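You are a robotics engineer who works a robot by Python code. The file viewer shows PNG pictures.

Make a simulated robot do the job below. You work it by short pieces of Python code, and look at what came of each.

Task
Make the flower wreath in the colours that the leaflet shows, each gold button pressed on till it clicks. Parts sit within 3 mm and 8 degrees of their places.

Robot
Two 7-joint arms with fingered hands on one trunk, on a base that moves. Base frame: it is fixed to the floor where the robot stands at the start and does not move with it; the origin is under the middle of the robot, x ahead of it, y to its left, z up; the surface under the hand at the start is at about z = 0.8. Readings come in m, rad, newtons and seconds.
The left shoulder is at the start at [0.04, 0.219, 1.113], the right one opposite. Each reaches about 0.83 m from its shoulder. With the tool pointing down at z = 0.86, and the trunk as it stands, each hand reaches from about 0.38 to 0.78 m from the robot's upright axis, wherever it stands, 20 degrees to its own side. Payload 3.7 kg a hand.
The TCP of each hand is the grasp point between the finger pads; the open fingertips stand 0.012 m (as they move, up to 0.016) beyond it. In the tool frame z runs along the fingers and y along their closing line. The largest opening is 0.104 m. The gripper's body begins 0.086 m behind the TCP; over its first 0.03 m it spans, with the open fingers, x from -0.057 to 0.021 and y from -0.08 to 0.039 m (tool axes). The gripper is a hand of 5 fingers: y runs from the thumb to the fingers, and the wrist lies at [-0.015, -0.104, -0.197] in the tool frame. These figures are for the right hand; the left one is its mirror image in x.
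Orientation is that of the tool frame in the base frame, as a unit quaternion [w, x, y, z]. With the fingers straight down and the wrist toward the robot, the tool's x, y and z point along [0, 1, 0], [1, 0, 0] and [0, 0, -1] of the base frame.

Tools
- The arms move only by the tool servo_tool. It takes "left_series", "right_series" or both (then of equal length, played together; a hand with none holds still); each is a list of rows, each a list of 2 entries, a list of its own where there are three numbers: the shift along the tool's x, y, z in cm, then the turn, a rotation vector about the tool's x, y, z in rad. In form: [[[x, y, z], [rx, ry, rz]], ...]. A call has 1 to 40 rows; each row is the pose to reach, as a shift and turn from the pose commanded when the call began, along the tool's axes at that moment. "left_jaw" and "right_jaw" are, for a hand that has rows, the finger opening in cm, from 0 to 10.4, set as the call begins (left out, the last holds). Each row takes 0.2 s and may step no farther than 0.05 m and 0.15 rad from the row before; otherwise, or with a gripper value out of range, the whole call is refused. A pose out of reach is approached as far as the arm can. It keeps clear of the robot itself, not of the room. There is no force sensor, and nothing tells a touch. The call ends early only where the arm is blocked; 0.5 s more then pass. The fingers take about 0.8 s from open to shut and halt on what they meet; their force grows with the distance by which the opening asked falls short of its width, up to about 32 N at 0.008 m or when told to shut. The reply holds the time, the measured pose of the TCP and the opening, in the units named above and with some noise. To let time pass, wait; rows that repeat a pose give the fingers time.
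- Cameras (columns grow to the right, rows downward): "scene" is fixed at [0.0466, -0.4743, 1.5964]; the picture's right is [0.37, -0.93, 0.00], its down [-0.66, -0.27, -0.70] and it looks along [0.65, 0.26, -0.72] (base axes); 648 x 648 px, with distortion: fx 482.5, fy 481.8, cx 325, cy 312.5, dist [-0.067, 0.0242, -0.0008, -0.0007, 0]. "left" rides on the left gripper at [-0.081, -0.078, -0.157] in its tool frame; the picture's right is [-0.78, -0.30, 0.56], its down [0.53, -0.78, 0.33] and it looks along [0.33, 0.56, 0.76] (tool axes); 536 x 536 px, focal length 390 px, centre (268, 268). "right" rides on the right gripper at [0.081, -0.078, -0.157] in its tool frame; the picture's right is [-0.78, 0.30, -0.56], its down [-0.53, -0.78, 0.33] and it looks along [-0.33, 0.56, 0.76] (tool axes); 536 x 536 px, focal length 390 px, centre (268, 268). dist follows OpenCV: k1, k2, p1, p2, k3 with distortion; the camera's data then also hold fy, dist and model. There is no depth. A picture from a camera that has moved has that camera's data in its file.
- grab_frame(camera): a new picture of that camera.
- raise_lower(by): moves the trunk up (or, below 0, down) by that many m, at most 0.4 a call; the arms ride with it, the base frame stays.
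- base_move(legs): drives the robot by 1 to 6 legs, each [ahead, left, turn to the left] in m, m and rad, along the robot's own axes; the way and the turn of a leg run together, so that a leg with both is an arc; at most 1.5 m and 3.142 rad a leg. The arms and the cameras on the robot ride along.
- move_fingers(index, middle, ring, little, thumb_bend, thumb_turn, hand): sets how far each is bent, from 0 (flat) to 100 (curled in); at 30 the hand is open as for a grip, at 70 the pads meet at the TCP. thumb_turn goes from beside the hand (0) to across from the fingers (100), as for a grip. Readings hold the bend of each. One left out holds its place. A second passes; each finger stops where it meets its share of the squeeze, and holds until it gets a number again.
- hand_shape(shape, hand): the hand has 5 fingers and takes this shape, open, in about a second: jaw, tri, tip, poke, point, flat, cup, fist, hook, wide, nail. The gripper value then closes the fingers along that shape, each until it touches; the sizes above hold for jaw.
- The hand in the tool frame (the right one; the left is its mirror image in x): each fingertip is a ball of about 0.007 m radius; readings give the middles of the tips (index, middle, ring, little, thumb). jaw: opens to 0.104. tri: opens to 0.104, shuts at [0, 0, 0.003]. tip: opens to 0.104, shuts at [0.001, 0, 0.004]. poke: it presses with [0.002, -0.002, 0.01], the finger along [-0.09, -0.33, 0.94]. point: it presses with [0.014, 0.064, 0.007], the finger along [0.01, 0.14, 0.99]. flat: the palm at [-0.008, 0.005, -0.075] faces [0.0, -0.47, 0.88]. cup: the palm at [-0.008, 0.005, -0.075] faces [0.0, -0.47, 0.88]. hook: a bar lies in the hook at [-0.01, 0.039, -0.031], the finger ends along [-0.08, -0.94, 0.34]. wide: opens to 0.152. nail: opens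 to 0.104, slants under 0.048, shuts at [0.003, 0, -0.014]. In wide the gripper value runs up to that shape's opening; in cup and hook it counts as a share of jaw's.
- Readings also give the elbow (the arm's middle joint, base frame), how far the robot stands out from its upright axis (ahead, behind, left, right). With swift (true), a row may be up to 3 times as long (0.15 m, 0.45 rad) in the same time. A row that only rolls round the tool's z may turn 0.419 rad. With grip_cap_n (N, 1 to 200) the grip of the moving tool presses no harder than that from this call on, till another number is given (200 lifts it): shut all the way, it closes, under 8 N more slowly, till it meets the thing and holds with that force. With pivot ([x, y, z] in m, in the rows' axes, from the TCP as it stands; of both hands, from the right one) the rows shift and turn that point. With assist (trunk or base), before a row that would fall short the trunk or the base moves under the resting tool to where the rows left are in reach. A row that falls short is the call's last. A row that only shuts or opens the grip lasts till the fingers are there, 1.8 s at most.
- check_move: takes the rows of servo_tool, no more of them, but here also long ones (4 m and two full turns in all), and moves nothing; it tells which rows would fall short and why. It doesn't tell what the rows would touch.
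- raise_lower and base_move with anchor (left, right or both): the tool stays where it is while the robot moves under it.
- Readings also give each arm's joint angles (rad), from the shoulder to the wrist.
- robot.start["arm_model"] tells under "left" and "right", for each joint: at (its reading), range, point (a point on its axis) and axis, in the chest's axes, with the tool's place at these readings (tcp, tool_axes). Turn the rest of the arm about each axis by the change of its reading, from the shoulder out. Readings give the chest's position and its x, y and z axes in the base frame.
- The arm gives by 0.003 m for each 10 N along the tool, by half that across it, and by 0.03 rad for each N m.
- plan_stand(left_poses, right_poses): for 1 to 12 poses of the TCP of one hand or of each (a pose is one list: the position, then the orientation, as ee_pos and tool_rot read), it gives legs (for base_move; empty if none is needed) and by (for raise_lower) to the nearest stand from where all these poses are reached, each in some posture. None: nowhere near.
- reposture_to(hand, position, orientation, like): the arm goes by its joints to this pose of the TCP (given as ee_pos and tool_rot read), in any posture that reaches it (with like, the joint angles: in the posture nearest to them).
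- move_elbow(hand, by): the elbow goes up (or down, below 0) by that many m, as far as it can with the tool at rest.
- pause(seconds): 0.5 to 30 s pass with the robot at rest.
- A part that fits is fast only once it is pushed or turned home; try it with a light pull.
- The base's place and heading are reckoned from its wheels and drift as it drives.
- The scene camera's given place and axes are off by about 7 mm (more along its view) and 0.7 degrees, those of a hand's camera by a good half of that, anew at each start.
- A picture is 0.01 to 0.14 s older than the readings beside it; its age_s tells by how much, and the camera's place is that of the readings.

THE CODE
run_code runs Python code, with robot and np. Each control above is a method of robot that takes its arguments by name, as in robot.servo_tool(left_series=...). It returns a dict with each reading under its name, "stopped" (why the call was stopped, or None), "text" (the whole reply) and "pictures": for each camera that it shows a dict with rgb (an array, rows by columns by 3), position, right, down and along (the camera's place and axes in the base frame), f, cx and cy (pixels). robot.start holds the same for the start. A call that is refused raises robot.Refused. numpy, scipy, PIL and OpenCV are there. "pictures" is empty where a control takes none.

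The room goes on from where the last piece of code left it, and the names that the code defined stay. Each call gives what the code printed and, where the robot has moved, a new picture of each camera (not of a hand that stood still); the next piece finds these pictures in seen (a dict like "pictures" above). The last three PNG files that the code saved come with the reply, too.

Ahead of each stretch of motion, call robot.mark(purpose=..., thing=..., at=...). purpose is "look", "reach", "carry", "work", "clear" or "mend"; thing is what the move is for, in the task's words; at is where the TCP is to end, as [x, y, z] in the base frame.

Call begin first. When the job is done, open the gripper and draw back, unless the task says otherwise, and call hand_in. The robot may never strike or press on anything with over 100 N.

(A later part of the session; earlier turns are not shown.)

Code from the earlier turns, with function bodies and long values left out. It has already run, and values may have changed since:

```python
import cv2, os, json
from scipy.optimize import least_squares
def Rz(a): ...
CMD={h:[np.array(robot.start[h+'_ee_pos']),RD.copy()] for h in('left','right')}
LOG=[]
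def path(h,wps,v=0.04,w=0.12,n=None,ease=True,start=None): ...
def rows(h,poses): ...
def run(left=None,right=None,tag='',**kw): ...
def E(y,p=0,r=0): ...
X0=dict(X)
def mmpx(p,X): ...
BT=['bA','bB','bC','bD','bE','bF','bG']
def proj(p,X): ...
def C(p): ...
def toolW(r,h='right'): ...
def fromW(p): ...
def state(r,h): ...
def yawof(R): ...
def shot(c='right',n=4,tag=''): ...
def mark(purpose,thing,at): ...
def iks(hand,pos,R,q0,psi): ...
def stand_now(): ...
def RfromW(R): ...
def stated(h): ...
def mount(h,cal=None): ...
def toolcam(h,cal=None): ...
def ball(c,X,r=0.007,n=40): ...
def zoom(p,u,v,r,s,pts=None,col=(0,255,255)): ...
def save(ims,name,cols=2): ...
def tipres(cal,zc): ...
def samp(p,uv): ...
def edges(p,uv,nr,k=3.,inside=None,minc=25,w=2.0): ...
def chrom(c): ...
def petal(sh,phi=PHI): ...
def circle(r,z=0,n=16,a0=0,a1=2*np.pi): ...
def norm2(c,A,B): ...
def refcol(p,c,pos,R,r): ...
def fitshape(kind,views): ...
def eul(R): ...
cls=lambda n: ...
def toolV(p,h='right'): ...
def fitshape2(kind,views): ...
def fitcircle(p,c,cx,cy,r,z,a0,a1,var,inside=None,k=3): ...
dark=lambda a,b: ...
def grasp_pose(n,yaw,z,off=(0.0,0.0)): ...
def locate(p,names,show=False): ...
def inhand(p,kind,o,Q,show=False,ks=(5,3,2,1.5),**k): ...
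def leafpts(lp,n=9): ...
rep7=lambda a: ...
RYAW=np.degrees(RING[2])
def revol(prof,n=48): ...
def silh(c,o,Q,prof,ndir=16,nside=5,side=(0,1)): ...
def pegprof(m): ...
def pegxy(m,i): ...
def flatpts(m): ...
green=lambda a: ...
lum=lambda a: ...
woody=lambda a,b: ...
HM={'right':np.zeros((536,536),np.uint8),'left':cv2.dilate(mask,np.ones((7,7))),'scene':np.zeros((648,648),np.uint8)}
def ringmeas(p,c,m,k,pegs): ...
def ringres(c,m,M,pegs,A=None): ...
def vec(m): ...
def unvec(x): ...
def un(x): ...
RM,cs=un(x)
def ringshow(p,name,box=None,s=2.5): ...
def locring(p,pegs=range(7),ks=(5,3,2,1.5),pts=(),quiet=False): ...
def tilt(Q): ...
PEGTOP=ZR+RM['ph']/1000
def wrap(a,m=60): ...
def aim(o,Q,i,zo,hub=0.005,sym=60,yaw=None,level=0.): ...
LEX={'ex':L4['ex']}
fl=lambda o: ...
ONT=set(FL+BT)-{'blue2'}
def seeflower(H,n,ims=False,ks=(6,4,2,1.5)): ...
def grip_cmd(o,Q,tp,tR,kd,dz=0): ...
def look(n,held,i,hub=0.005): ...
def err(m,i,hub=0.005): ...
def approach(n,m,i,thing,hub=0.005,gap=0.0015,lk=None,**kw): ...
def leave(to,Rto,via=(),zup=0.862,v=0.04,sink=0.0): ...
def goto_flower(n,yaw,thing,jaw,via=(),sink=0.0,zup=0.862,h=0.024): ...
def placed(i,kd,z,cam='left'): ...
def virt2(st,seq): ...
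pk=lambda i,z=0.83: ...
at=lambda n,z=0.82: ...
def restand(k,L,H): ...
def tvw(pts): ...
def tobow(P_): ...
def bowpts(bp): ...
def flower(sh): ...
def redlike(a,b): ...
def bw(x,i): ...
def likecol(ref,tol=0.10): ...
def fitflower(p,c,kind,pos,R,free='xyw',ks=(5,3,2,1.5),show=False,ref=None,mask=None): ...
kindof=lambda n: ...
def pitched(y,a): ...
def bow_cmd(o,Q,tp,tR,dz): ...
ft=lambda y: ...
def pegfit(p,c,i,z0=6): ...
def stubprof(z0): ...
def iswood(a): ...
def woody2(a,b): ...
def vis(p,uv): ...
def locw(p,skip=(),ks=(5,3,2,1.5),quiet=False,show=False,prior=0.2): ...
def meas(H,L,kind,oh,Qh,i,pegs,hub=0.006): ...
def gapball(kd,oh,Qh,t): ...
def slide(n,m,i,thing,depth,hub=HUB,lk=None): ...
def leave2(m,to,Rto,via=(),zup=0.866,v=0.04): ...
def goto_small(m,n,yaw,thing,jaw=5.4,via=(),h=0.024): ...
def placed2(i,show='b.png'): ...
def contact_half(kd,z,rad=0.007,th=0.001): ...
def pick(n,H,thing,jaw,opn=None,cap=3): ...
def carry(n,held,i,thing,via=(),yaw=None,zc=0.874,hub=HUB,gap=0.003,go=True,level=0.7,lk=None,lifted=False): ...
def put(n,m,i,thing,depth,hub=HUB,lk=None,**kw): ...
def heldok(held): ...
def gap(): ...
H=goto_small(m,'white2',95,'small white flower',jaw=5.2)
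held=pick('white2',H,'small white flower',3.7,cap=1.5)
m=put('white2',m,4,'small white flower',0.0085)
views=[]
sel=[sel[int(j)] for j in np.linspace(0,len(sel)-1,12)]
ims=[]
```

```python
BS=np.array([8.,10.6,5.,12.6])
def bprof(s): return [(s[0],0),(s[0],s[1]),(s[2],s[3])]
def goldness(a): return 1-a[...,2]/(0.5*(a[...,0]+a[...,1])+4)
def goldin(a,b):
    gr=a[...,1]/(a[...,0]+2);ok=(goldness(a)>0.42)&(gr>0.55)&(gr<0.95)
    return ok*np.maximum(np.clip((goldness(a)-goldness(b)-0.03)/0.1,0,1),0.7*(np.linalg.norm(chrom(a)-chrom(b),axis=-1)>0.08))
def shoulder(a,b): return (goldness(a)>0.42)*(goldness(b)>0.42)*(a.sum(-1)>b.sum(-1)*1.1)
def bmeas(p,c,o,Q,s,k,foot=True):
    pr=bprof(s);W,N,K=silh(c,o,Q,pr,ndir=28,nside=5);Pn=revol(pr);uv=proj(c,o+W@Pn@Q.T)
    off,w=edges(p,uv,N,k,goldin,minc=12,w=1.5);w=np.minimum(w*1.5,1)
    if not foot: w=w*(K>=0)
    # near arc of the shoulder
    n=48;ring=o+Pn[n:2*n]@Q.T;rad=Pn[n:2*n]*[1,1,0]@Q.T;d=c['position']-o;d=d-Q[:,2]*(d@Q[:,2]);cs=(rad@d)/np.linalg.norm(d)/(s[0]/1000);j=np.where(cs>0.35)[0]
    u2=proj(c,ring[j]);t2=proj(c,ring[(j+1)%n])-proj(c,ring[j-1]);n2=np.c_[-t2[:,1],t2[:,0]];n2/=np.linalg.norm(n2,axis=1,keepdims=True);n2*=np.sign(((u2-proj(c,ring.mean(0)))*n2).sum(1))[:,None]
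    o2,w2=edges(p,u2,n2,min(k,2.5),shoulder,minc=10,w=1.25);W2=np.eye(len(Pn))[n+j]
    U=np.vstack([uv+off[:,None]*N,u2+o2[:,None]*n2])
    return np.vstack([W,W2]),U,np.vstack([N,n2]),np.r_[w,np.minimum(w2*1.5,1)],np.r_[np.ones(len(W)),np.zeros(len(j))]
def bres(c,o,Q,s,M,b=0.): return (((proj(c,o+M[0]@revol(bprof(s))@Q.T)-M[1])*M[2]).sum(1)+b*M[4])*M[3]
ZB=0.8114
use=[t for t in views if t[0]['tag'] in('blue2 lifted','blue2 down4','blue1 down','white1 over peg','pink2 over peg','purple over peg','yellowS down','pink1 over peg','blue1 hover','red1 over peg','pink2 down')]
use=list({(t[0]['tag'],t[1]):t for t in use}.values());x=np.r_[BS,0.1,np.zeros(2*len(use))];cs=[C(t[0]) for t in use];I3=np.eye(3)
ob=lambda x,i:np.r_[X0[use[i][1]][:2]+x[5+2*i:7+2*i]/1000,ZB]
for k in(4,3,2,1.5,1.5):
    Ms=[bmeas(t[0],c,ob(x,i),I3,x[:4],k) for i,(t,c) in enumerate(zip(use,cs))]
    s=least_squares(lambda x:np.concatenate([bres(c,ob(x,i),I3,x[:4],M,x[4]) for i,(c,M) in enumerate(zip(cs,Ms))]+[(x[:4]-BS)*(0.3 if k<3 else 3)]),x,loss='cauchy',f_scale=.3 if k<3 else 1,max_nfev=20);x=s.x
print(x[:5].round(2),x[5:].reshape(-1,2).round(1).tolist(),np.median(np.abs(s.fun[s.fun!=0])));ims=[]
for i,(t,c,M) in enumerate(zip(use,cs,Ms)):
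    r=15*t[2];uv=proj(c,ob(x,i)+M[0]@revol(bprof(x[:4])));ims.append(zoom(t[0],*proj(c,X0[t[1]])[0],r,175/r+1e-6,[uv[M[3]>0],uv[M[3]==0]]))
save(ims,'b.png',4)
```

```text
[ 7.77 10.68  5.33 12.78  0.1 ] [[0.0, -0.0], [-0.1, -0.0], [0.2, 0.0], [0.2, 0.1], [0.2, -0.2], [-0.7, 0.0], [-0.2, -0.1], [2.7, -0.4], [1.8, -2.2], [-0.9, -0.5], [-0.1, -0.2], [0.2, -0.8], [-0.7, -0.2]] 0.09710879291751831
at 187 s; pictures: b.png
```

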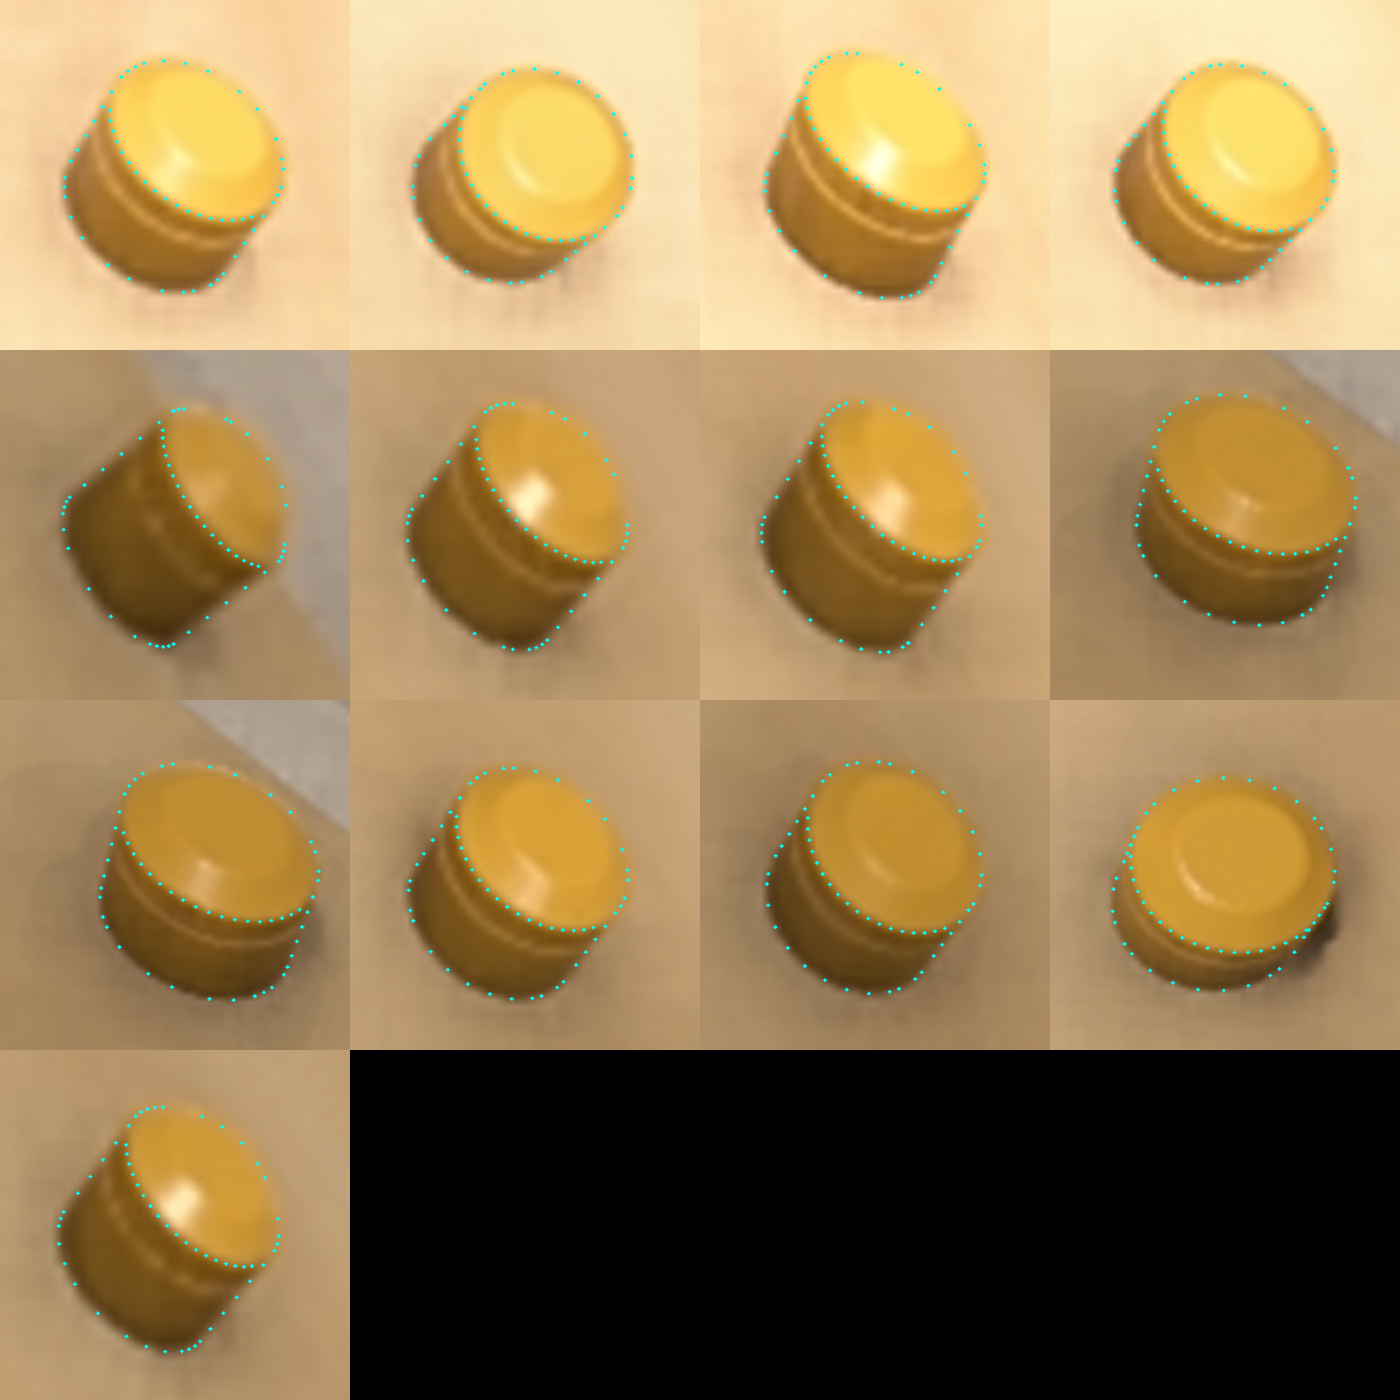

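```python
BS=x[:4].copy();BZ=0.0120
def fitbtn(ps,cs,pos,R,free='xy',ks=(5,3,2,1.5),show=False,prior=None,foot=True):
    """pose of a button (origin: middle of its foot); prior: sigma (mm, deg) about the given pose"""
    if not isinstance(ps,list): ps,cs=[ps],[cs]
    idx=[i for i,k in enumerate('xyztt') if k in free];nv=len(ps);x=np.r_[np.zeros(len(idx)),np.full(nv,.1)];pos=np.array(pos,float);mid=np.array([0,0,.008])
    pw=np.full(5,.002) if prior is None else 0.25/np.array([prior[0]]*3+[prior[1]]*2)
    def pose(x):
        d=np.zeros(6);d[idx]=x[:len(idx)];Q=cv2.Rodrigues(np.radians(d[3:]))[0]@R;return pos+R@mid+d[:3]/1000-Q@mid,Q
    for k in ks:
        o,Q=pose(x);Ms=[bmeas(p,c,o,Q,BS,k,foot) for p,c in zip(ps,cs)]
        def f(x):
            o,Q=pose(x);return np.concatenate([bres(c,o,Q,BS,M,b) for c,M,b in zip(cs,Ms,x[-nv:])]+[x[:-nv]*pw[idx]*np.where(np.array(idx)>2,1 if k<=2 else 10,1),(x[-nv:]-.1)*(1 if k<=2 else 5)])
        s=least_squares(f,x,loss='cauchy',f_scale=.3 if k<=2 else 1.,max_nfev=20);x=s.x
    o,Q=pose(x);ns=[];es=[]
    for p,c,M,b in zip(ps,cs,Ms,x[-nv:]):
        e=bres(c,o,Q,BS,M,b)/np.maximum(M[3],1e-6);g=(np.abs(e)<.5)&(M[3]>0.1);ns.append(int(g.sum()));es+=list(np.abs(e[M[3]>0.1]))
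        if show is not False:
            rr=24*mmpx(c,o);uv=proj(c,o+M[0]@revol(bprof(BS))@Q.T);show.append(zoom(p,*proj(c,o+Q@mid)[0],rr,350/rr+1e-6,[uv[g],uv[~g]]))
    return o,Q,dict(n=ns,med=round(float(np.median(es)),2) if es else None,bias=x[-nv:].round(2).tolist())
def seebtn(H,n,ims=False,ks=(7,4,2,1.5)):
    if any(0<t<536 for i in range(7) for t in [proj(C(H),pegxy(RM,i))[0].min()] if proj(C(H),pegxy(RM,i))[0].max()<536): locw(H,ks=(4,2,1.5))
    o,Q,info=fitbtn(H,C(H),np.r_[X0[n][:2],ZB],np.eye(3),'xy',ks,ims);tp,tR=toolV(H);print(n,'moved',((o-X0[n])[:2]*1000).round(1),info,'in tool',(tR.T@(o-tp)*1000).round(1))
    ok=info['n'][0]>=18
    if ok: X0[n][:2]=o[:2]
    return ok,o,tp,tR
def goto_btn(pre,n,R,jaw,via=(),h=0.024):
    hv=np.r_[X0[n][:2],ZB]-R@[0,0,BZ]+[0,0,h];pl=pre(hv,R,via)
    r=robot.check_move(right_series=rows('right',pl));print(len(pl),r['text'].split('\n')[0])
    if 'every row' not in r['text']: return
    mark('reach','gold button',hv);run(right=pl,**({} if jaw is None else dict(right_jaw=jaw,grip_cap_n=10)));return shot(n=4,tag=n+' hover')
H=goto_btn(lambda a,b,v:leave2(m,a,b,v),'bF',E(80),5.2)
print(placed2(4))
ims=[];print(seebtn(H,'bF',ims)[0]);save(ims,'a.png',1)
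```

```text
11 every row is in reach
right: pos [ 0.4679 -0.318   0.8458] err(mm) [-0.1  1.8 -1.6] rot err [ 0.09 -0.24 -0.12] w 0.0522 q [ 1.56  2.44 -1.82  2.2   2.05 -1.06 -1.24] elbow [ 0.2  -0.51  1.11]
   tips [[0.0, 33.4, 5.1], [-8.5, -4.1, -47.5], [-25.3, -7.3, -54.6], [-35.7, -8.3, -61.9], [-0.2, -34.7, 4.3]] bend [49.0, 93.0, 95.0, 96.0, 52.0, 100.0]
t 190.5 stopped None chest [0.096, -0.0446, 1.1115]
peg 4 small z 12.1 yaw 0.9 tilt [-0.9  0.5] {'n': 85, 'med': 0.14, 'bias': [0.24], 'hole': [None]}
   big [ 0.3  -0.22  5.9 ] yaw -0.6 {'n': 76, 'med': 0.11, 'bias': [0.14], 'hole': [None]}
True
right wreath fit: n 726 of 882 med 0.23 ex [-1.1 -2.9  0.2 -2.4  2.  -1.6  0.3]
bF moved [-0.5 -0.3] {'n': [51], 'med': 0.1, 'bias': [0.28]} in tool [-1.8 -2.1 36.9]
True
at 191 s; pictures: scene, right, b.png, a.png
```

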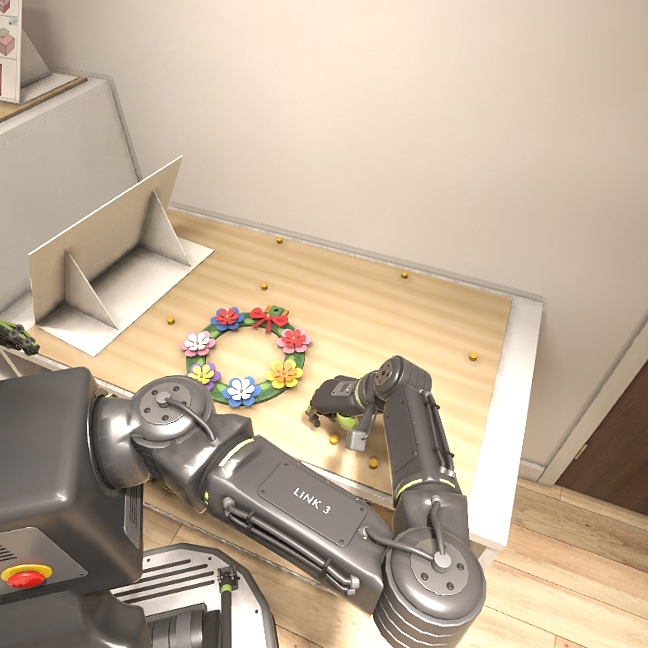

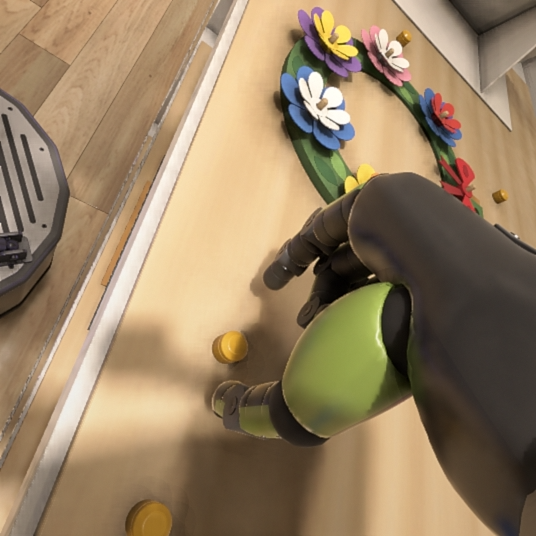

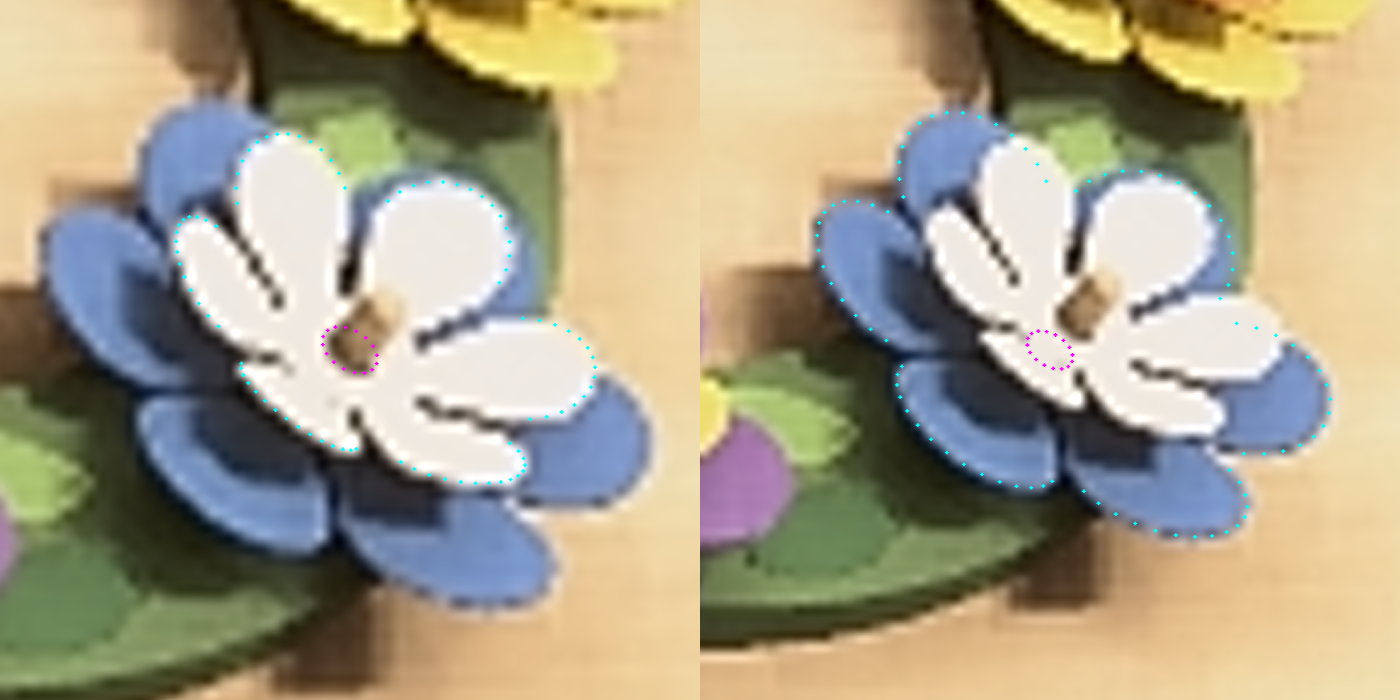

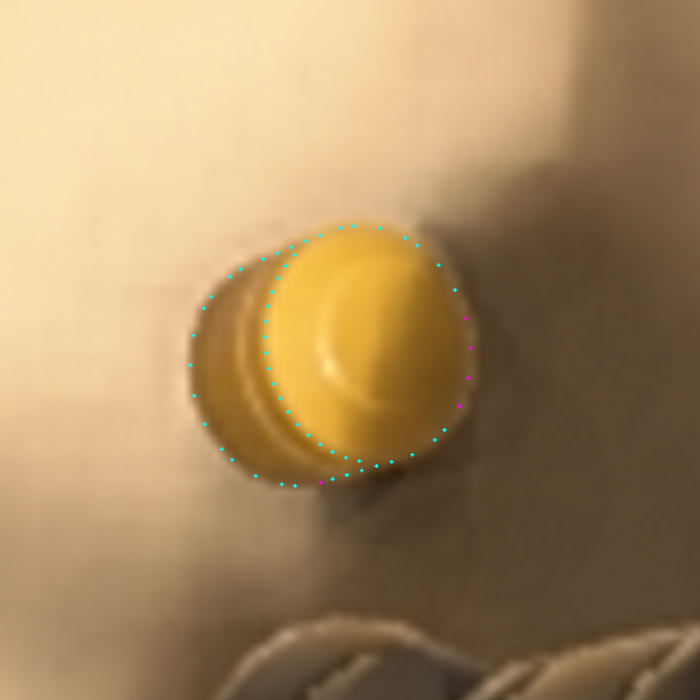

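```python
def btn_cmd(o,tp,tR,dz=0.):
    want=o-tR@[0,-0.0005,BZ];want[2]+=dz;return CMD['right'][0]+want-tp,CMD['right'][1]
def pickbtn(n,H,opn=3.0,jaw=1.0,cap=3):
    ok,o,tp,tR=seebtn(H,n)
    if not ok: print('NOT SEEN WELL');return
    g,Rg=btn_cmd(o,tp,tR);mark('reach','gold button',g)
    run(right=path('right',[(g+[0,0,0.014],Rg),(g,Rg)],v=0.009),**({} if opn is None else dict(right_jaw=opn)));H=shot(n=3,tag=n+' down')
    ims=[];ok,o,tp,tR=seebtn(H,n,ims);oh=tR.T@(o-tp)
    if not ok or np.abs(oh[:2]).max()>0.004: print('CHECK');save(ims,'a.png',1);return
    g,Rg=btn_cmd(o,tp,tR);d=g-CMD['right'][0];g=CMD['right'][0]+d*np.where(np.abs(d)<0.0005,0,0.8);print('correct',(d*1000).round(1))
    run(right=[(g,Rg)]*3,right_jaw=jaw,grip_cap_n=cap);H=shot(n=4,tag=n+' shut')
    ok,o,tp,tR=seebtn(H,n,ims,ks=(4,2,1.5));save(ims,'a.png')
    return tR.T@(o-tp),tR.T@np.eye(3)
held=pickbtn('bF',H);print(held,gap())
```

```text
right wreath fit: n 721 of 881 med 0.23 ex [-1.1 -2.9  0.2 -2.4  2.  -1.6  0.3]
bF moved [-0.  0.] {'n': [51], 'med': 0.1, 'bias': [0.28]} in tool [-1.8 -2.1 36.9]
right: pos [ 0.4718 -0.3211  0.8228] err(mm) [2.1 0.6 0.3] rot err [ 0.09 -0.24 -0.12] w 0.0301 q [ 1.58  2.42 -1.91  2.17  2.02 -1.01 -1.28] elbow [ 0.2  -0.51  1.1 ]
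   tips [[0.8, 16.7, 3.0], [-7.7, -2.9, -48.3], [-25.7, -6.5, -55.4], [-36.1, -7.2, -63.2], [0.6, -20.1, 2.6]] bend [63.0, 94.0, 96.0, 97.0, 58.0, 100.0]
t 191.6 stopped None chest [0.0962, -0.0446, 1.1115]
right wreath fit: n 676 of 875 med 0.28 ex [ 0.1 -1.9  0.5 -3.7  3.2 -0.   0.4]
bF moved [0.  0.4] {'n': [36], 'med': 0.22, 'bias': [0.22]} in tool [ 0.6 -0.1 12.1]
correct [-0.6  0.5 -0.1]
right: pos [ 0.4716 -0.3211  0.8229] err(mm) [2.3 0.6 0.4] rot err [ 0.09 -0.24 -0.12] w 0.0206 q [ 1.58  2.42 -1.91  2.17  2.02 -1.01 -1.28] elbow [ 0.2  -0.51  1.1 ]
   tips [[0.6, 13.7, 2.9], [-8.3, -3.9, -53.1], [-24.7, -5.9, -61.0], [-35.5, -6.7, -65.2], [-0.5, -15.1, 2.2]] bend [65.0, 97.0, 99.0, 99.0, 63.0, 100.0]
t 193.1 stopped None chest [0.0961, -0.0446, 1.1115]
right wreath fit: n 668 of 879 med 0.27 ex [-0.  -1.9  0.4 -3.6  2.8 -0.1  0.4]
bF moved [-0.  0.] {'n': [32], 'med': 0.23, 'bias': [0.03]} in tool [ 0.3  0.  12.2]
(array([0.0003, 0.    , 0.0122]), array([[-0.9843,  0.1763, -0.0065],
       [ 0.1763,  0.9843, -0.0006],
       [ 0.0063, -0.0017, -1.    ]])) 28.8
at 193 s; pictures: scene, right, a.png
```

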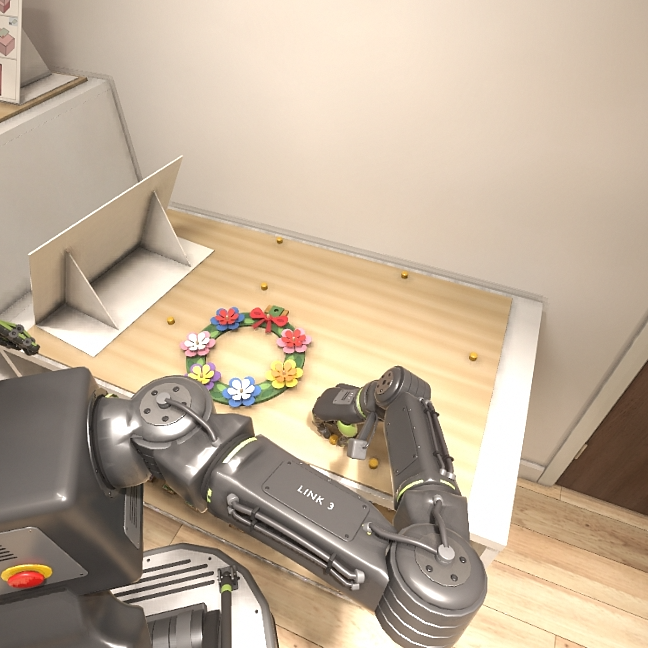

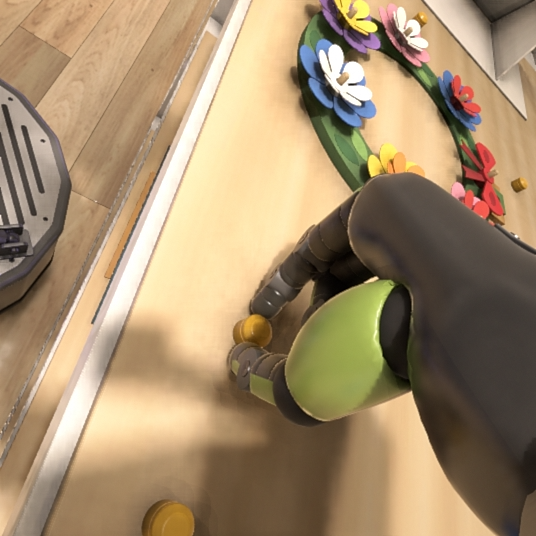

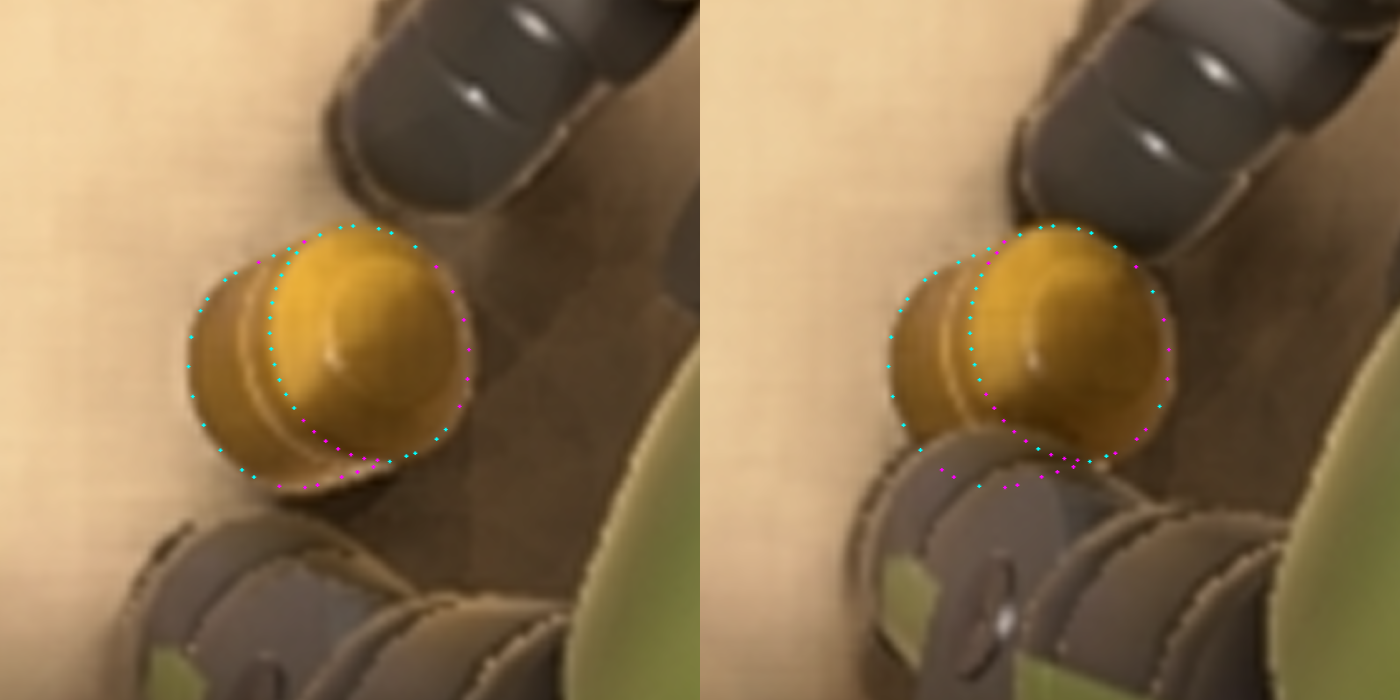

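```python
def asplaced(held,yaw):
    oh,Qh=held;Q=E(yaw)@Qh;return oh,Qh@Rz(RYAW-eul(Q)[0])
def lookbtn(n,held,i,hub=0.,pr=(1.5,4)):
    H=shot(n=5,tag=n+' over peg');L=shot('left',6,n+' over peg');ims=[]
    locw(H,[i]);L['ex']=LEX['ex'].copy();locw(L,[i],ks=(3,2,1.5));LEX['ex']=L['ex'];tp,tR=toolV(H);pk=np.r_[pegxy(RM,i)[:2],PEGTOP]
    o,Q=tp+tR@held[0],tR@held[1];print('by grip: foot-peg',((o-pk)*1000).round(2),'tilt',tilt(Q))
    o,Q,info=fitbtn([H,L],[C(H),C(L)],o,Q,'xyzt',ks=(4,3,2,1.5),show=ims,prior=pr);oh,Qh=tR.T@(o-tp),tR.T@Q
    print('stereo: foot-peg',((o-pk)*1000).round(2),'tilt',tilt(Q),info,'in hand',(oh*1000).round(1));save(ims,'a.png');return o,Q,oh,Qh
ONT.discard('bF');held=asplaced(held,88.5)
m=carry('bF',held,4,'gold button',yaw=88.5,hub=0.,gap=0.003,lk=lookbtn)
```

```text
11 yaw 88.6 every row is in reach
right: pos [ 0.4913 -0.118   0.8561] err(mm) [-1.2  0.9  0. ] rot err [-0.01 -0.34 -0.21] w 0.0133 q [ 1.46  1.8  -1.73  2.41  1.64 -0.77 -0.43] elbow [ 0.4  -0.48  1.11]
   tips [[0.4, 12.8, 3.8], [-8.3, -3.9, -53.1], [-24.7, -5.9, -61.0], [-35.5, -6.7, -65.2], [-0.1, -13.5, 1.8]] bend [64.0, 97.0, 99.0, 99.0, 65.0, 100.0]
t 196.2 stopped None chest [0.0968, -0.0442, 1.1112]
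right wreath fit: n 446 of 494 med 0.21 ex [ 1.  -1.5 -0.  -2.3 -0.8 -1.9  0.4]
left wreath fit: n 997 of 1185 med 0.18 ex [-0.2 -0.2 -0.4  0.2  0.8  0.7  0.2]
by grip: foot-peg [-1.8   1.73  4.35] tilt [0.  0.1]
stereo: foot-peg [-1.33  0.74  4.37] tilt [-3.7  3.4] {'n': [24, 25], 'med': 0.19, 'bias': [0.33, -0.18]} in hand [-0.2 -0.9 12.2]
at 196 s; pictures: scene, right, a.png
```

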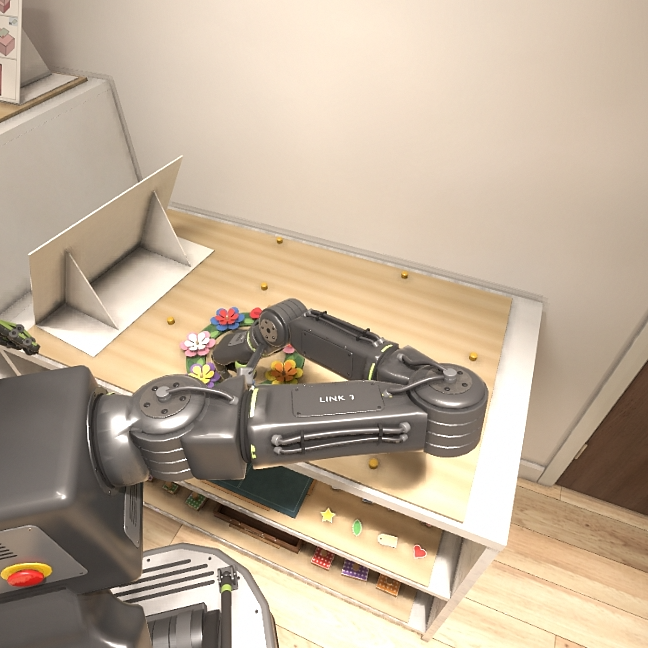

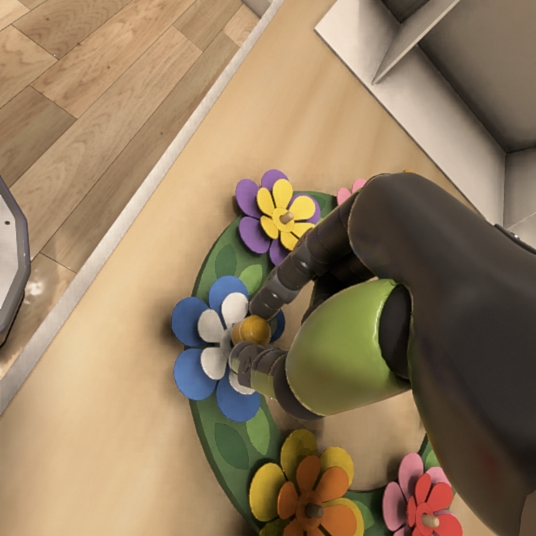

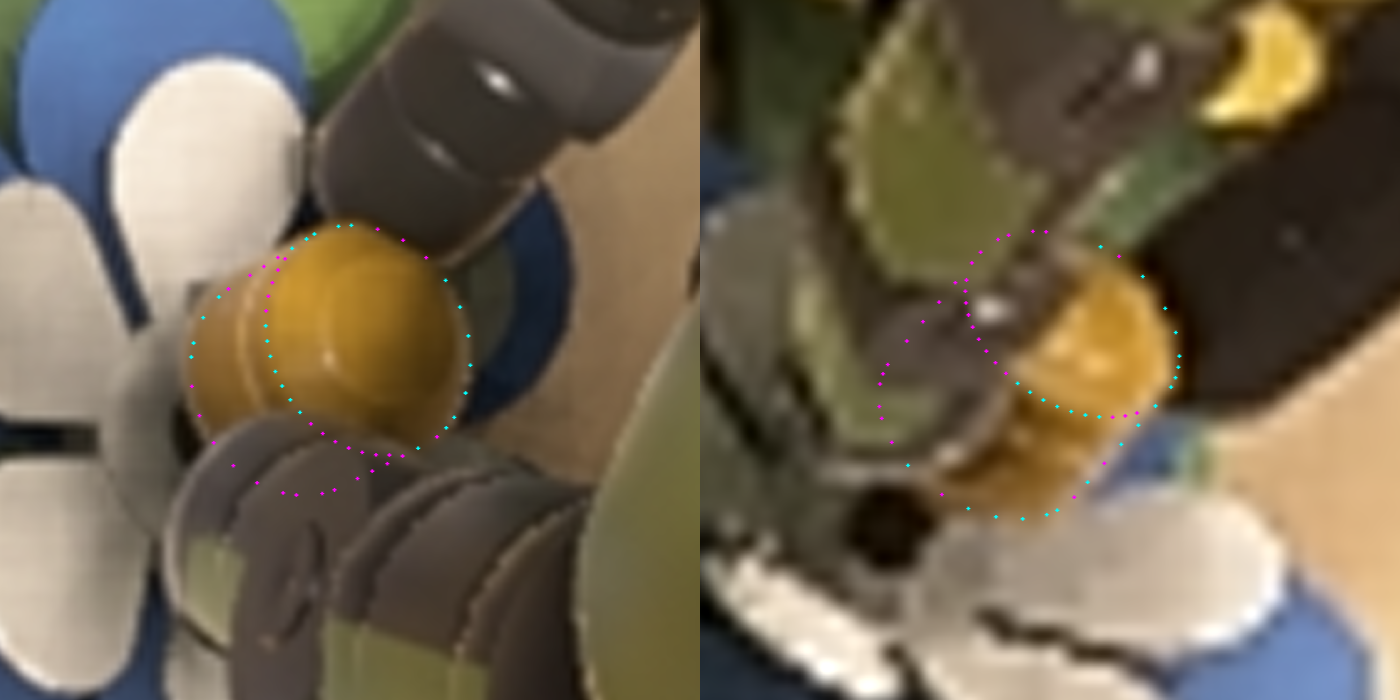

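```python
A_=[p for p in LOG if p['tag']=='bF shut' and 'st' in p][-1];B_=[p for p in LOG if p['tag']=='bF over peg' and p['cam']=='right'][-1]
tc=toolcam('right');ims=[]
def rings(c,o,Q): return [proj(c,o+np.c_[r*np.cos(t_),r*np.sin(t_),np.full(24,z)]/1000@Q.T) for r,z in((BS[0],0),(BS[0],BS[1]),(BS[2],BS[3]),(BS[0],7.5))]
t_=np.linspace(0,2*np.pi,24,endpoint=False)
for p in(A_,B_): ims.append(zoom(p,252,331,28,12.5))
for p in(A_,B_): ims.append(zoom(p,252,331,28,12.5,rings(tc,*held)))
save(ims,'b.png')
```

```text
at 196 s; pictures: b.png
```

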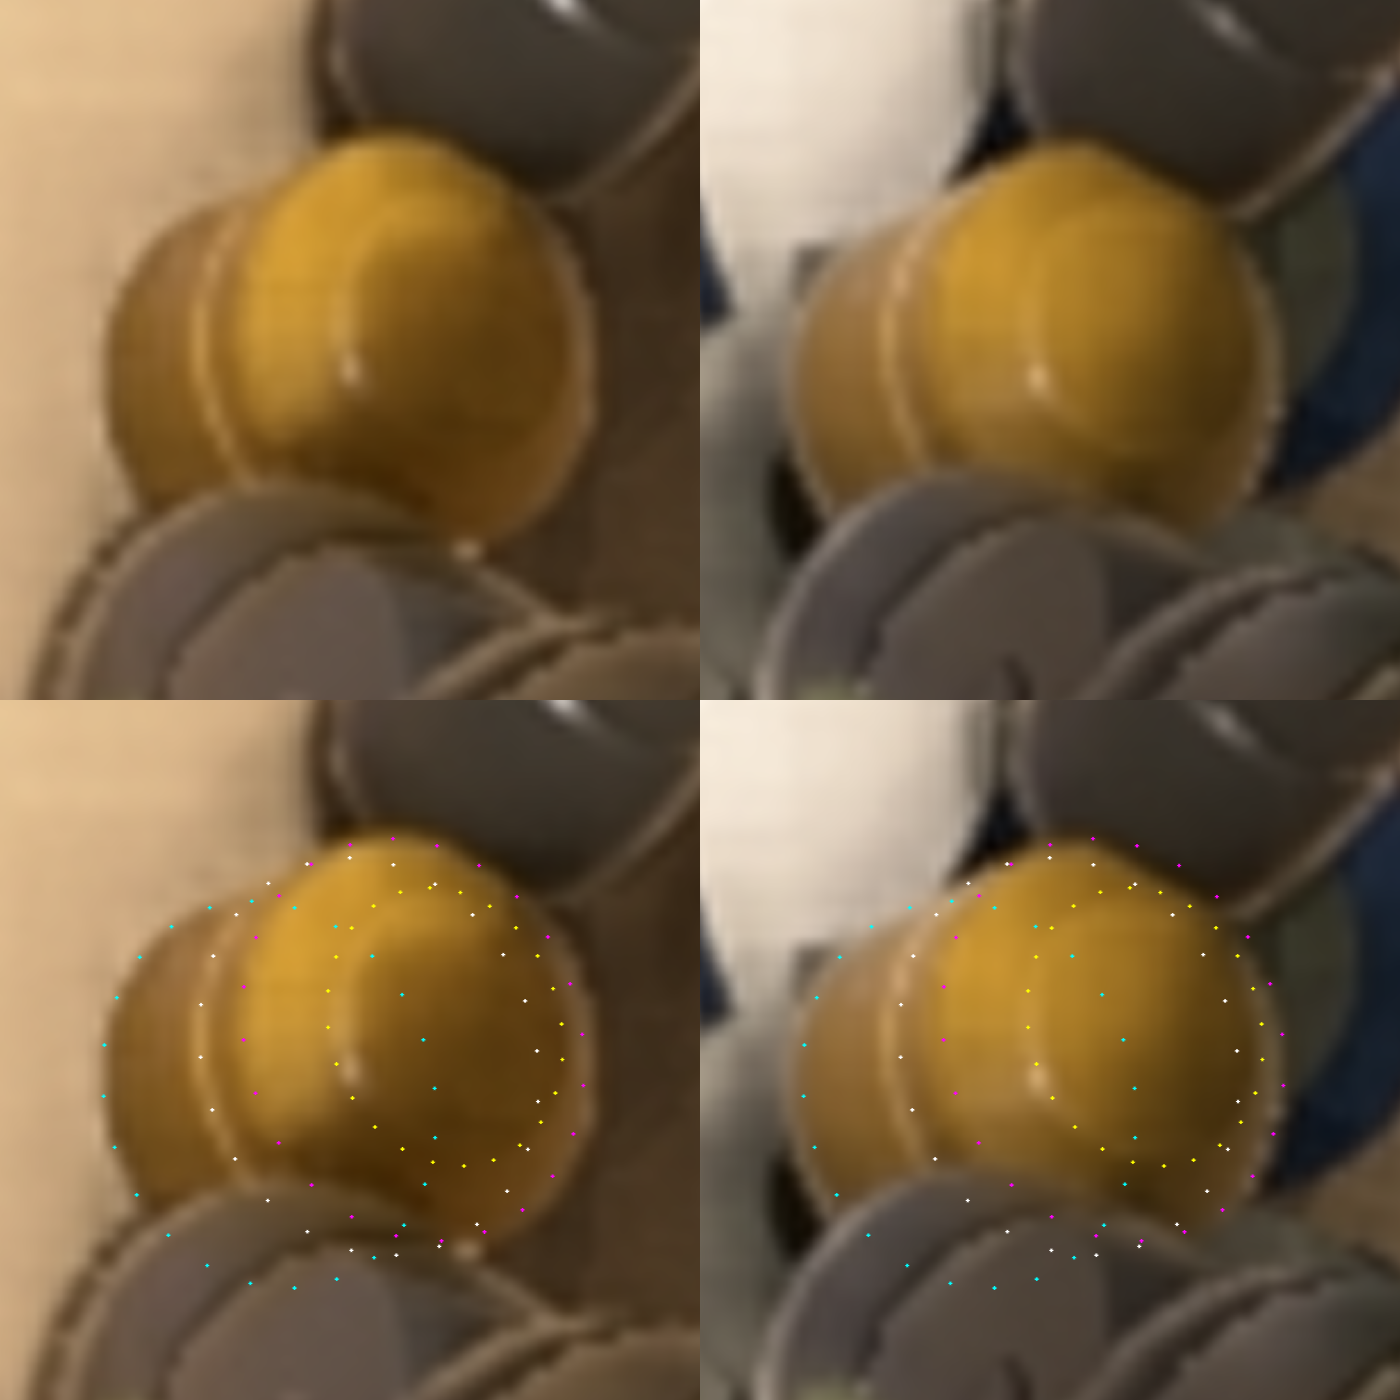

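```python
_bmeas=bmeas;SEAM=[7.5]
def bmeas(p,c,o,Q,s,k,foot=True):
    M=_bmeas(p,c,o,Q,s,k,foot);Pn=revol(bprof(s));n=48;f=SEAM[0]/s[1]
    W=np.eye(len(Pn))[:n]*(1-f)+np.eye(len(Pn))[n:2*n]*f;ring=o+W@Pn@Q.T;rad=Pn[:n]@Q.T;d=c['position']-o;d=d-Q[:,2]*(d@Q[:,2]);j=np.where((rad@d)/np.linalg.norm(d)/(s[0]/1000)>0.4)[0]
    u=proj(c,ring[j]);t2=proj(c,ring[(j+1)%n])-proj(c,ring[j-1]);nr=np.c_[-t2[:,1],t2[:,0]];nr/=np.linalg.norm(nr,axis=1,keepdims=True)
    kk=min(k,2.);t=np.arange(-kk-1.5,kk+1.51,.25);S=samp(p,u[:,None]+t[None,:,None]*nr[:,None]);I=S.sum(2);r=I[:,6:-6]-np.maximum(I[:,:-12],I[:,12:]);r2=I[:,6:-6]-(I[:,:-12]+I[:,12:])/2
    i=r.argmax(1);ar=np.arange(len(j));i2=np.clip(i,1,r.shape[1]-2);a,b,cc=r2[ar,i2-1],r2[ar,i2],r2[ar,i2+1];off=t[6+i2]+0.25*np.clip(0.5*(a-cc)/np.minimum(a-2*b+cc,-1e-3),-1.5,1.5)
    w=np.clip((r[ar,i]-6)/25,0,1)*(goldness(S[ar,6+i])>0.35)*(mmpx(c,o)>1.3)
    return np.vstack([M[0],W[j]]),np.vstack([M[1],u+off[:,None]*nr]),np.vstack([M[2],nr]),np.r_[M[3],w],np.r_[M[4],np.zeros(len(j))]
for z in(7.1,7.4,7.7,8.0):
    SEAM[0]=z;ee=[]
    for i,(t,c) in enumerate(zip(use,cs)):
        if t[2]<1.5: continue
        o,Q,info=fitbtn(t[0],c,np.r_[X0[t[1]][:2],ZB],np.eye(3),'xy',(4,2,1.5));ee.append(info['med'])
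    print(z,ee,np.mean(ee))
```

```text
7.1 [0.15, 0.11, 0.19, 0.18, 0.13, 0.21, 0.15, 0.11, 0.11] 0.1488888888888889
7.4 [0.11, 0.11, 0.1, 0.11, 0.1, 0.12, 0.08, 0.07, 0.11] 0.10111111111111111
7.7 [0.14, 0.14, 0.13, 0.14, 0.09, 0.11, 0.09, 0.07, 0.13] 0.11555555555555556
8.0 [0.22, 0.15, 0.16, 0.19, 0.14, 0.17, 0.15, 0.12, 0.14] 0.16
at 196 s; pictures: none, as the robot has not moved
```

```python
SEAM[0]=7.48
def lookbtn(n,held,i,hub=0.,pr=(1.5,1.2)):
    H=shot(n=5,tag=n+' over peg');L=shot('left',6,n+' over peg');ims=[]
    locw(H,[i]);L['ex']=LEX['ex'].copy();locw(L,[i],ks=(3,2,1.5));LEX['ex']=L['ex'];tp,tR=toolV(H);pk=np.r_[pegxy(RM,i)[:2],PEGTOP]
    o,Q=tp+tR@held[0],tR@held[1];print('by grip: foot-peg',((o-pk)*1000).round(2),'tilt',tilt(Q))
    o,Q,info=fitbtn([H,L],[C(H),C(L)],o,Q,'xyzt',ks=(4,3,2,1.5),show=ims,prior=pr);oh,Qh=tR.T@(o-tp),tR.T@Q
    print('stereo: foot-peg',((o-pk)*1000).round(2),'tilt',tilt(Q),info,'in hand',(oh*1000).round(1));save(ims,'a.png');return o,Q,oh,Qh
m=lookbtn('bF',held,4)
if np.abs(tilt(m[1])).max()<3.5: m=approach('bF',m,4,'gold button',0.,gap=0.001,lk=lookbtn)
```

```text
right wreath fit: n 443 of 494 med 0.21 ex [ 1.  -1.6 -0.  -2.4 -0.8 -1.9  0.4]
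left wreath fit: n 990 of 1188 med 0.18 ex [-0.2 -0.2 -0.4  0.2  0.9  0.7  0.2]
by grip: foot-peg [-1.8   1.74  4.35] tilt [0.  0.1]
stereo: foot-peg [-1.34  0.78  4.38] tilt [-3.9  3.1] {'n': [36, 25], 'med': 0.18, 'bias': [0.27, -0.2]} in hand [-0.2 -0.9 12.2]
at 196 s; pictures: a.png
```

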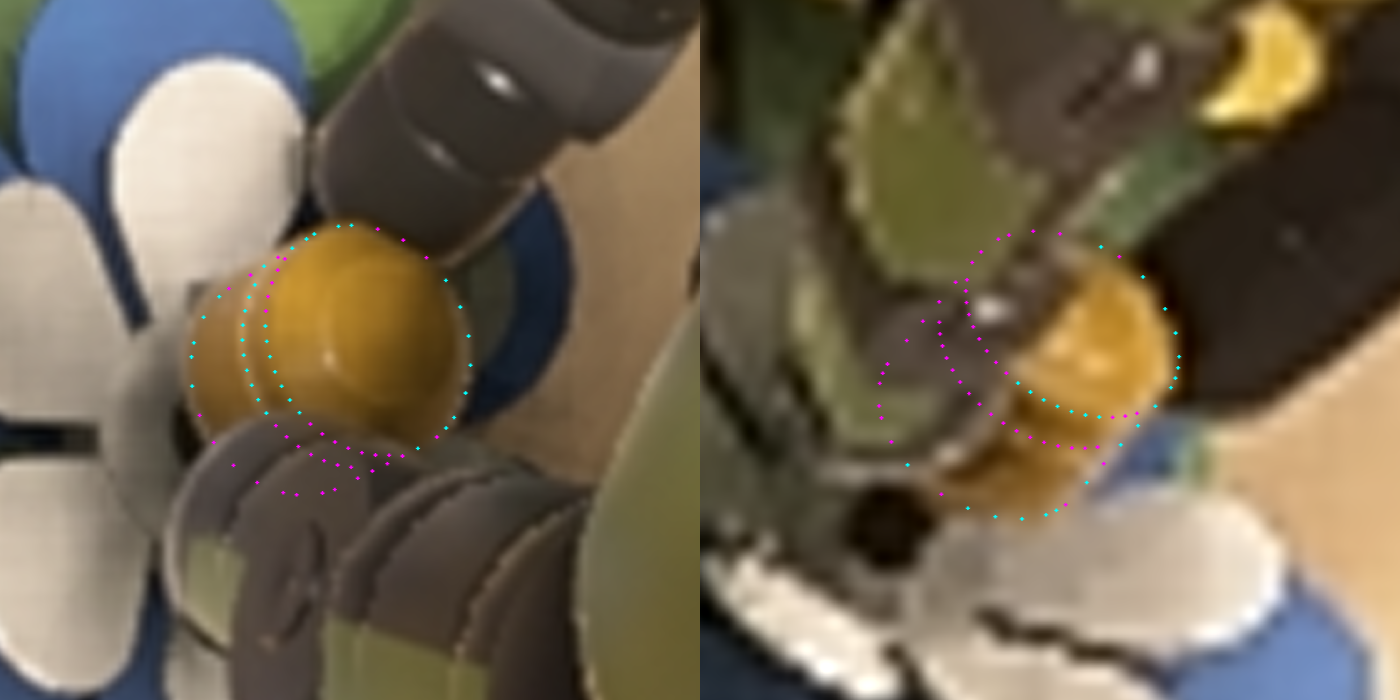

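```python
Hb=[p for p in LOG if p['tag']=='bF over peg' and p['cam']=='right' and 'ex' in p][-1];Lb=[p for p in LOG if p['tag']=='bF over peg' and p['cam']=='left' and 'ex' in p][-1];pk=np.r_[pegxy(RM,4)[:2],PEGTOP]
tp,tR=toolV(Hb);ims=[]
o,Q,info=fitbtn([Hb,Lb],[C(Hb),C(Lb)],tp+tR@held[0],tR@held[1],'xyz',ks=(4,3,2,1.5),show=ims);print(((o-pk)*1000).round(2),tilt(Q),info,(tR.T@(o-tp)*1000).round(1));save(ims,'a.png')
for p in(A_,[p for p in LOG if p['tag']=='bF down' and 'st' in p][-1],Hb):
    o,Q,info=fitbtn(p,tc,*held,'xyt',ks=(3,2,1.5));print(p['tag'],(o*1000).round(2),np.degrees(Q[:2,2]).round(1),info)
```

```text
[-1.85  1.32  4.07] [0.  0.1] {'n': [29, 21], 'med': 0.35, 'bias': [0.42, -0.05]} [ 0.3 -0.4 12.5]
bF shut [ 0.36  0.19 12.19] [-1.1 -1.2] {'n': [45], 'med': 0.18, 'bias': [-0.03]}
bF down [ 0.5  -0.01 12.2 ] [ 0.1 -0.5] {'n': [49], 'med': 0.24, 'bias': [0.37]}
bF over peg [-0.33 -1.17 12.15] [4.4 4.4] {'n': [34], 'med': 0.14, 'bias': [0.4]}
at 196 s; pictures: a.png
```

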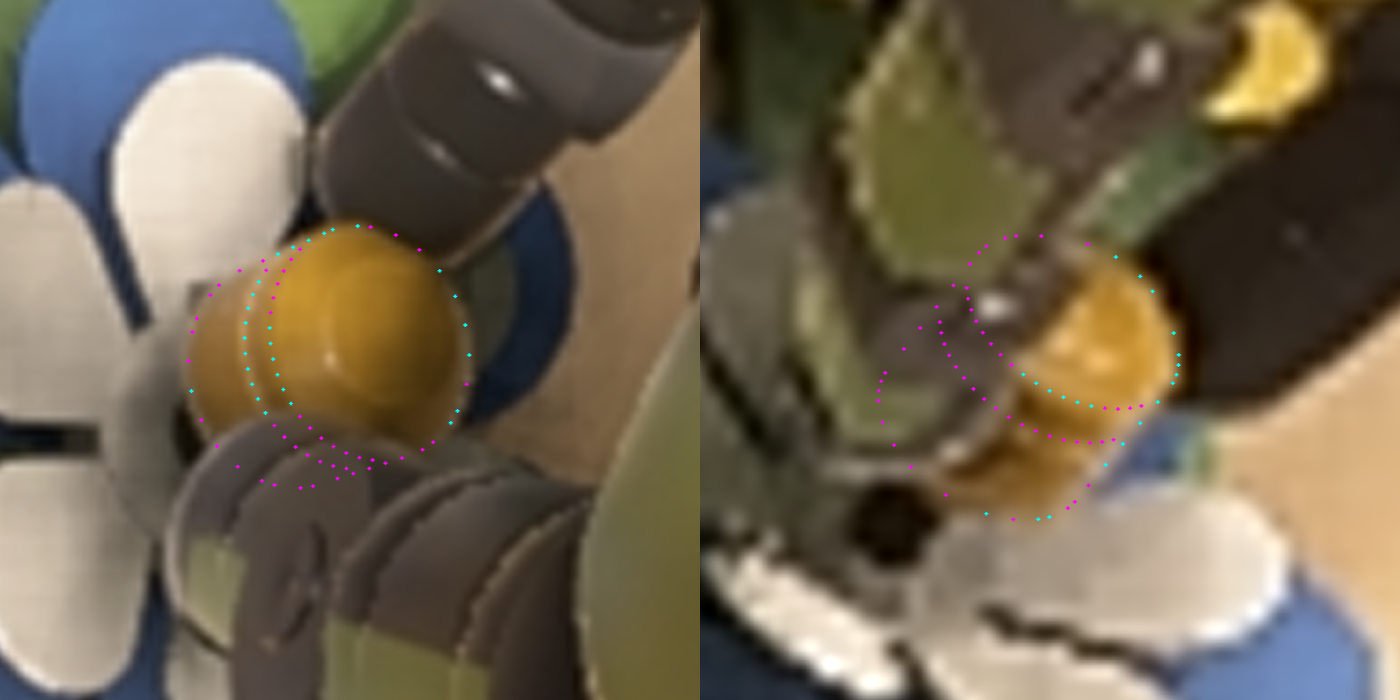

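```python
def lookbtn(n,held,i,hub=0.,pr=(2,4)):
    H=shot(n=5,tag=n+' over peg');L=shot('left',6,n+' over peg');ims=[]
    locw(H,[i]);L['ex']=LEX['ex'].copy();locw(L,[i],ks=(3,2,1.5));LEX['ex']=L['ex'];tp,tR=toolV(H);pk=np.r_[pegxy(RM,i)[:2],PEGTOP]
    o,Q=tp+tR@held[0],tR@held[1];print('by grip: foot-peg',((o-pk)*1000).round(2),'tilt',tilt(Q))
    o,Q,info=fitbtn([H,L],[C(H),C(L)],o,Q,'xyzt',ks=(4,3,2,1.5,1.5),show=ims,prior=pr);oh,Qh=tR.T@(o-tp),tR.T@Q
    print('stereo: foot-peg',((o-pk)*1000).round(2),'tilt',tilt(Q),info,'in hand',(oh*1000).round(1));save(ims,'a.png');return o,Q,oh,Qh
m=approach('bF',m,4,'gold button',0.,gap=0.001,lk=lookbtn,level=0.8)
```

```text
right: pos [ 0.4947 -0.1199  0.8531] err(mm) [0.3 0.2 0.5] rot err [-0.04 -0.04 -0.08] w 0.0134 q [ 1.46  1.8  -1.75  2.35  1.78 -0.74 -0.56] elbow [ 0.39 -0.48  1.11]
   tips [[0.4, 12.8, 3.8], [-8.3, -3.9, -53.1], [-24.7, -5.9, -61.0], [-35.5, -6.7, -65.2], [0.8, -14.7, 3.1]] bend [64.0, 97.0, 99.0, 99.0, 65.0, 100.0]
t 196.9 stopped None chest [0.0969, -0.0443, 1.1112]
right wreath fit: n 383 of 446 med 0.21 ex [ 1.  -1.6  0.  -1.9 -2.9 -0.6  0.4]
left wreath fit: n 986 of 1192 med 0.19 ex [-0.2 -0.3 -0.4  0.1  1.1  0.8  0.2]
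by grip: foot-peg [0.8  0.16 0.65] tilt [-0.6  0.6]
stereo: foot-peg [0.37 0.36 0.29] tilt [2.2 0.1] {'n': [38, 26], 'med': 0.15, 'bias': [0.36, 0.16]} in hand [ 0.2 -0.7 12.6]
at 197 s; pictures: scene, right, a.png
```

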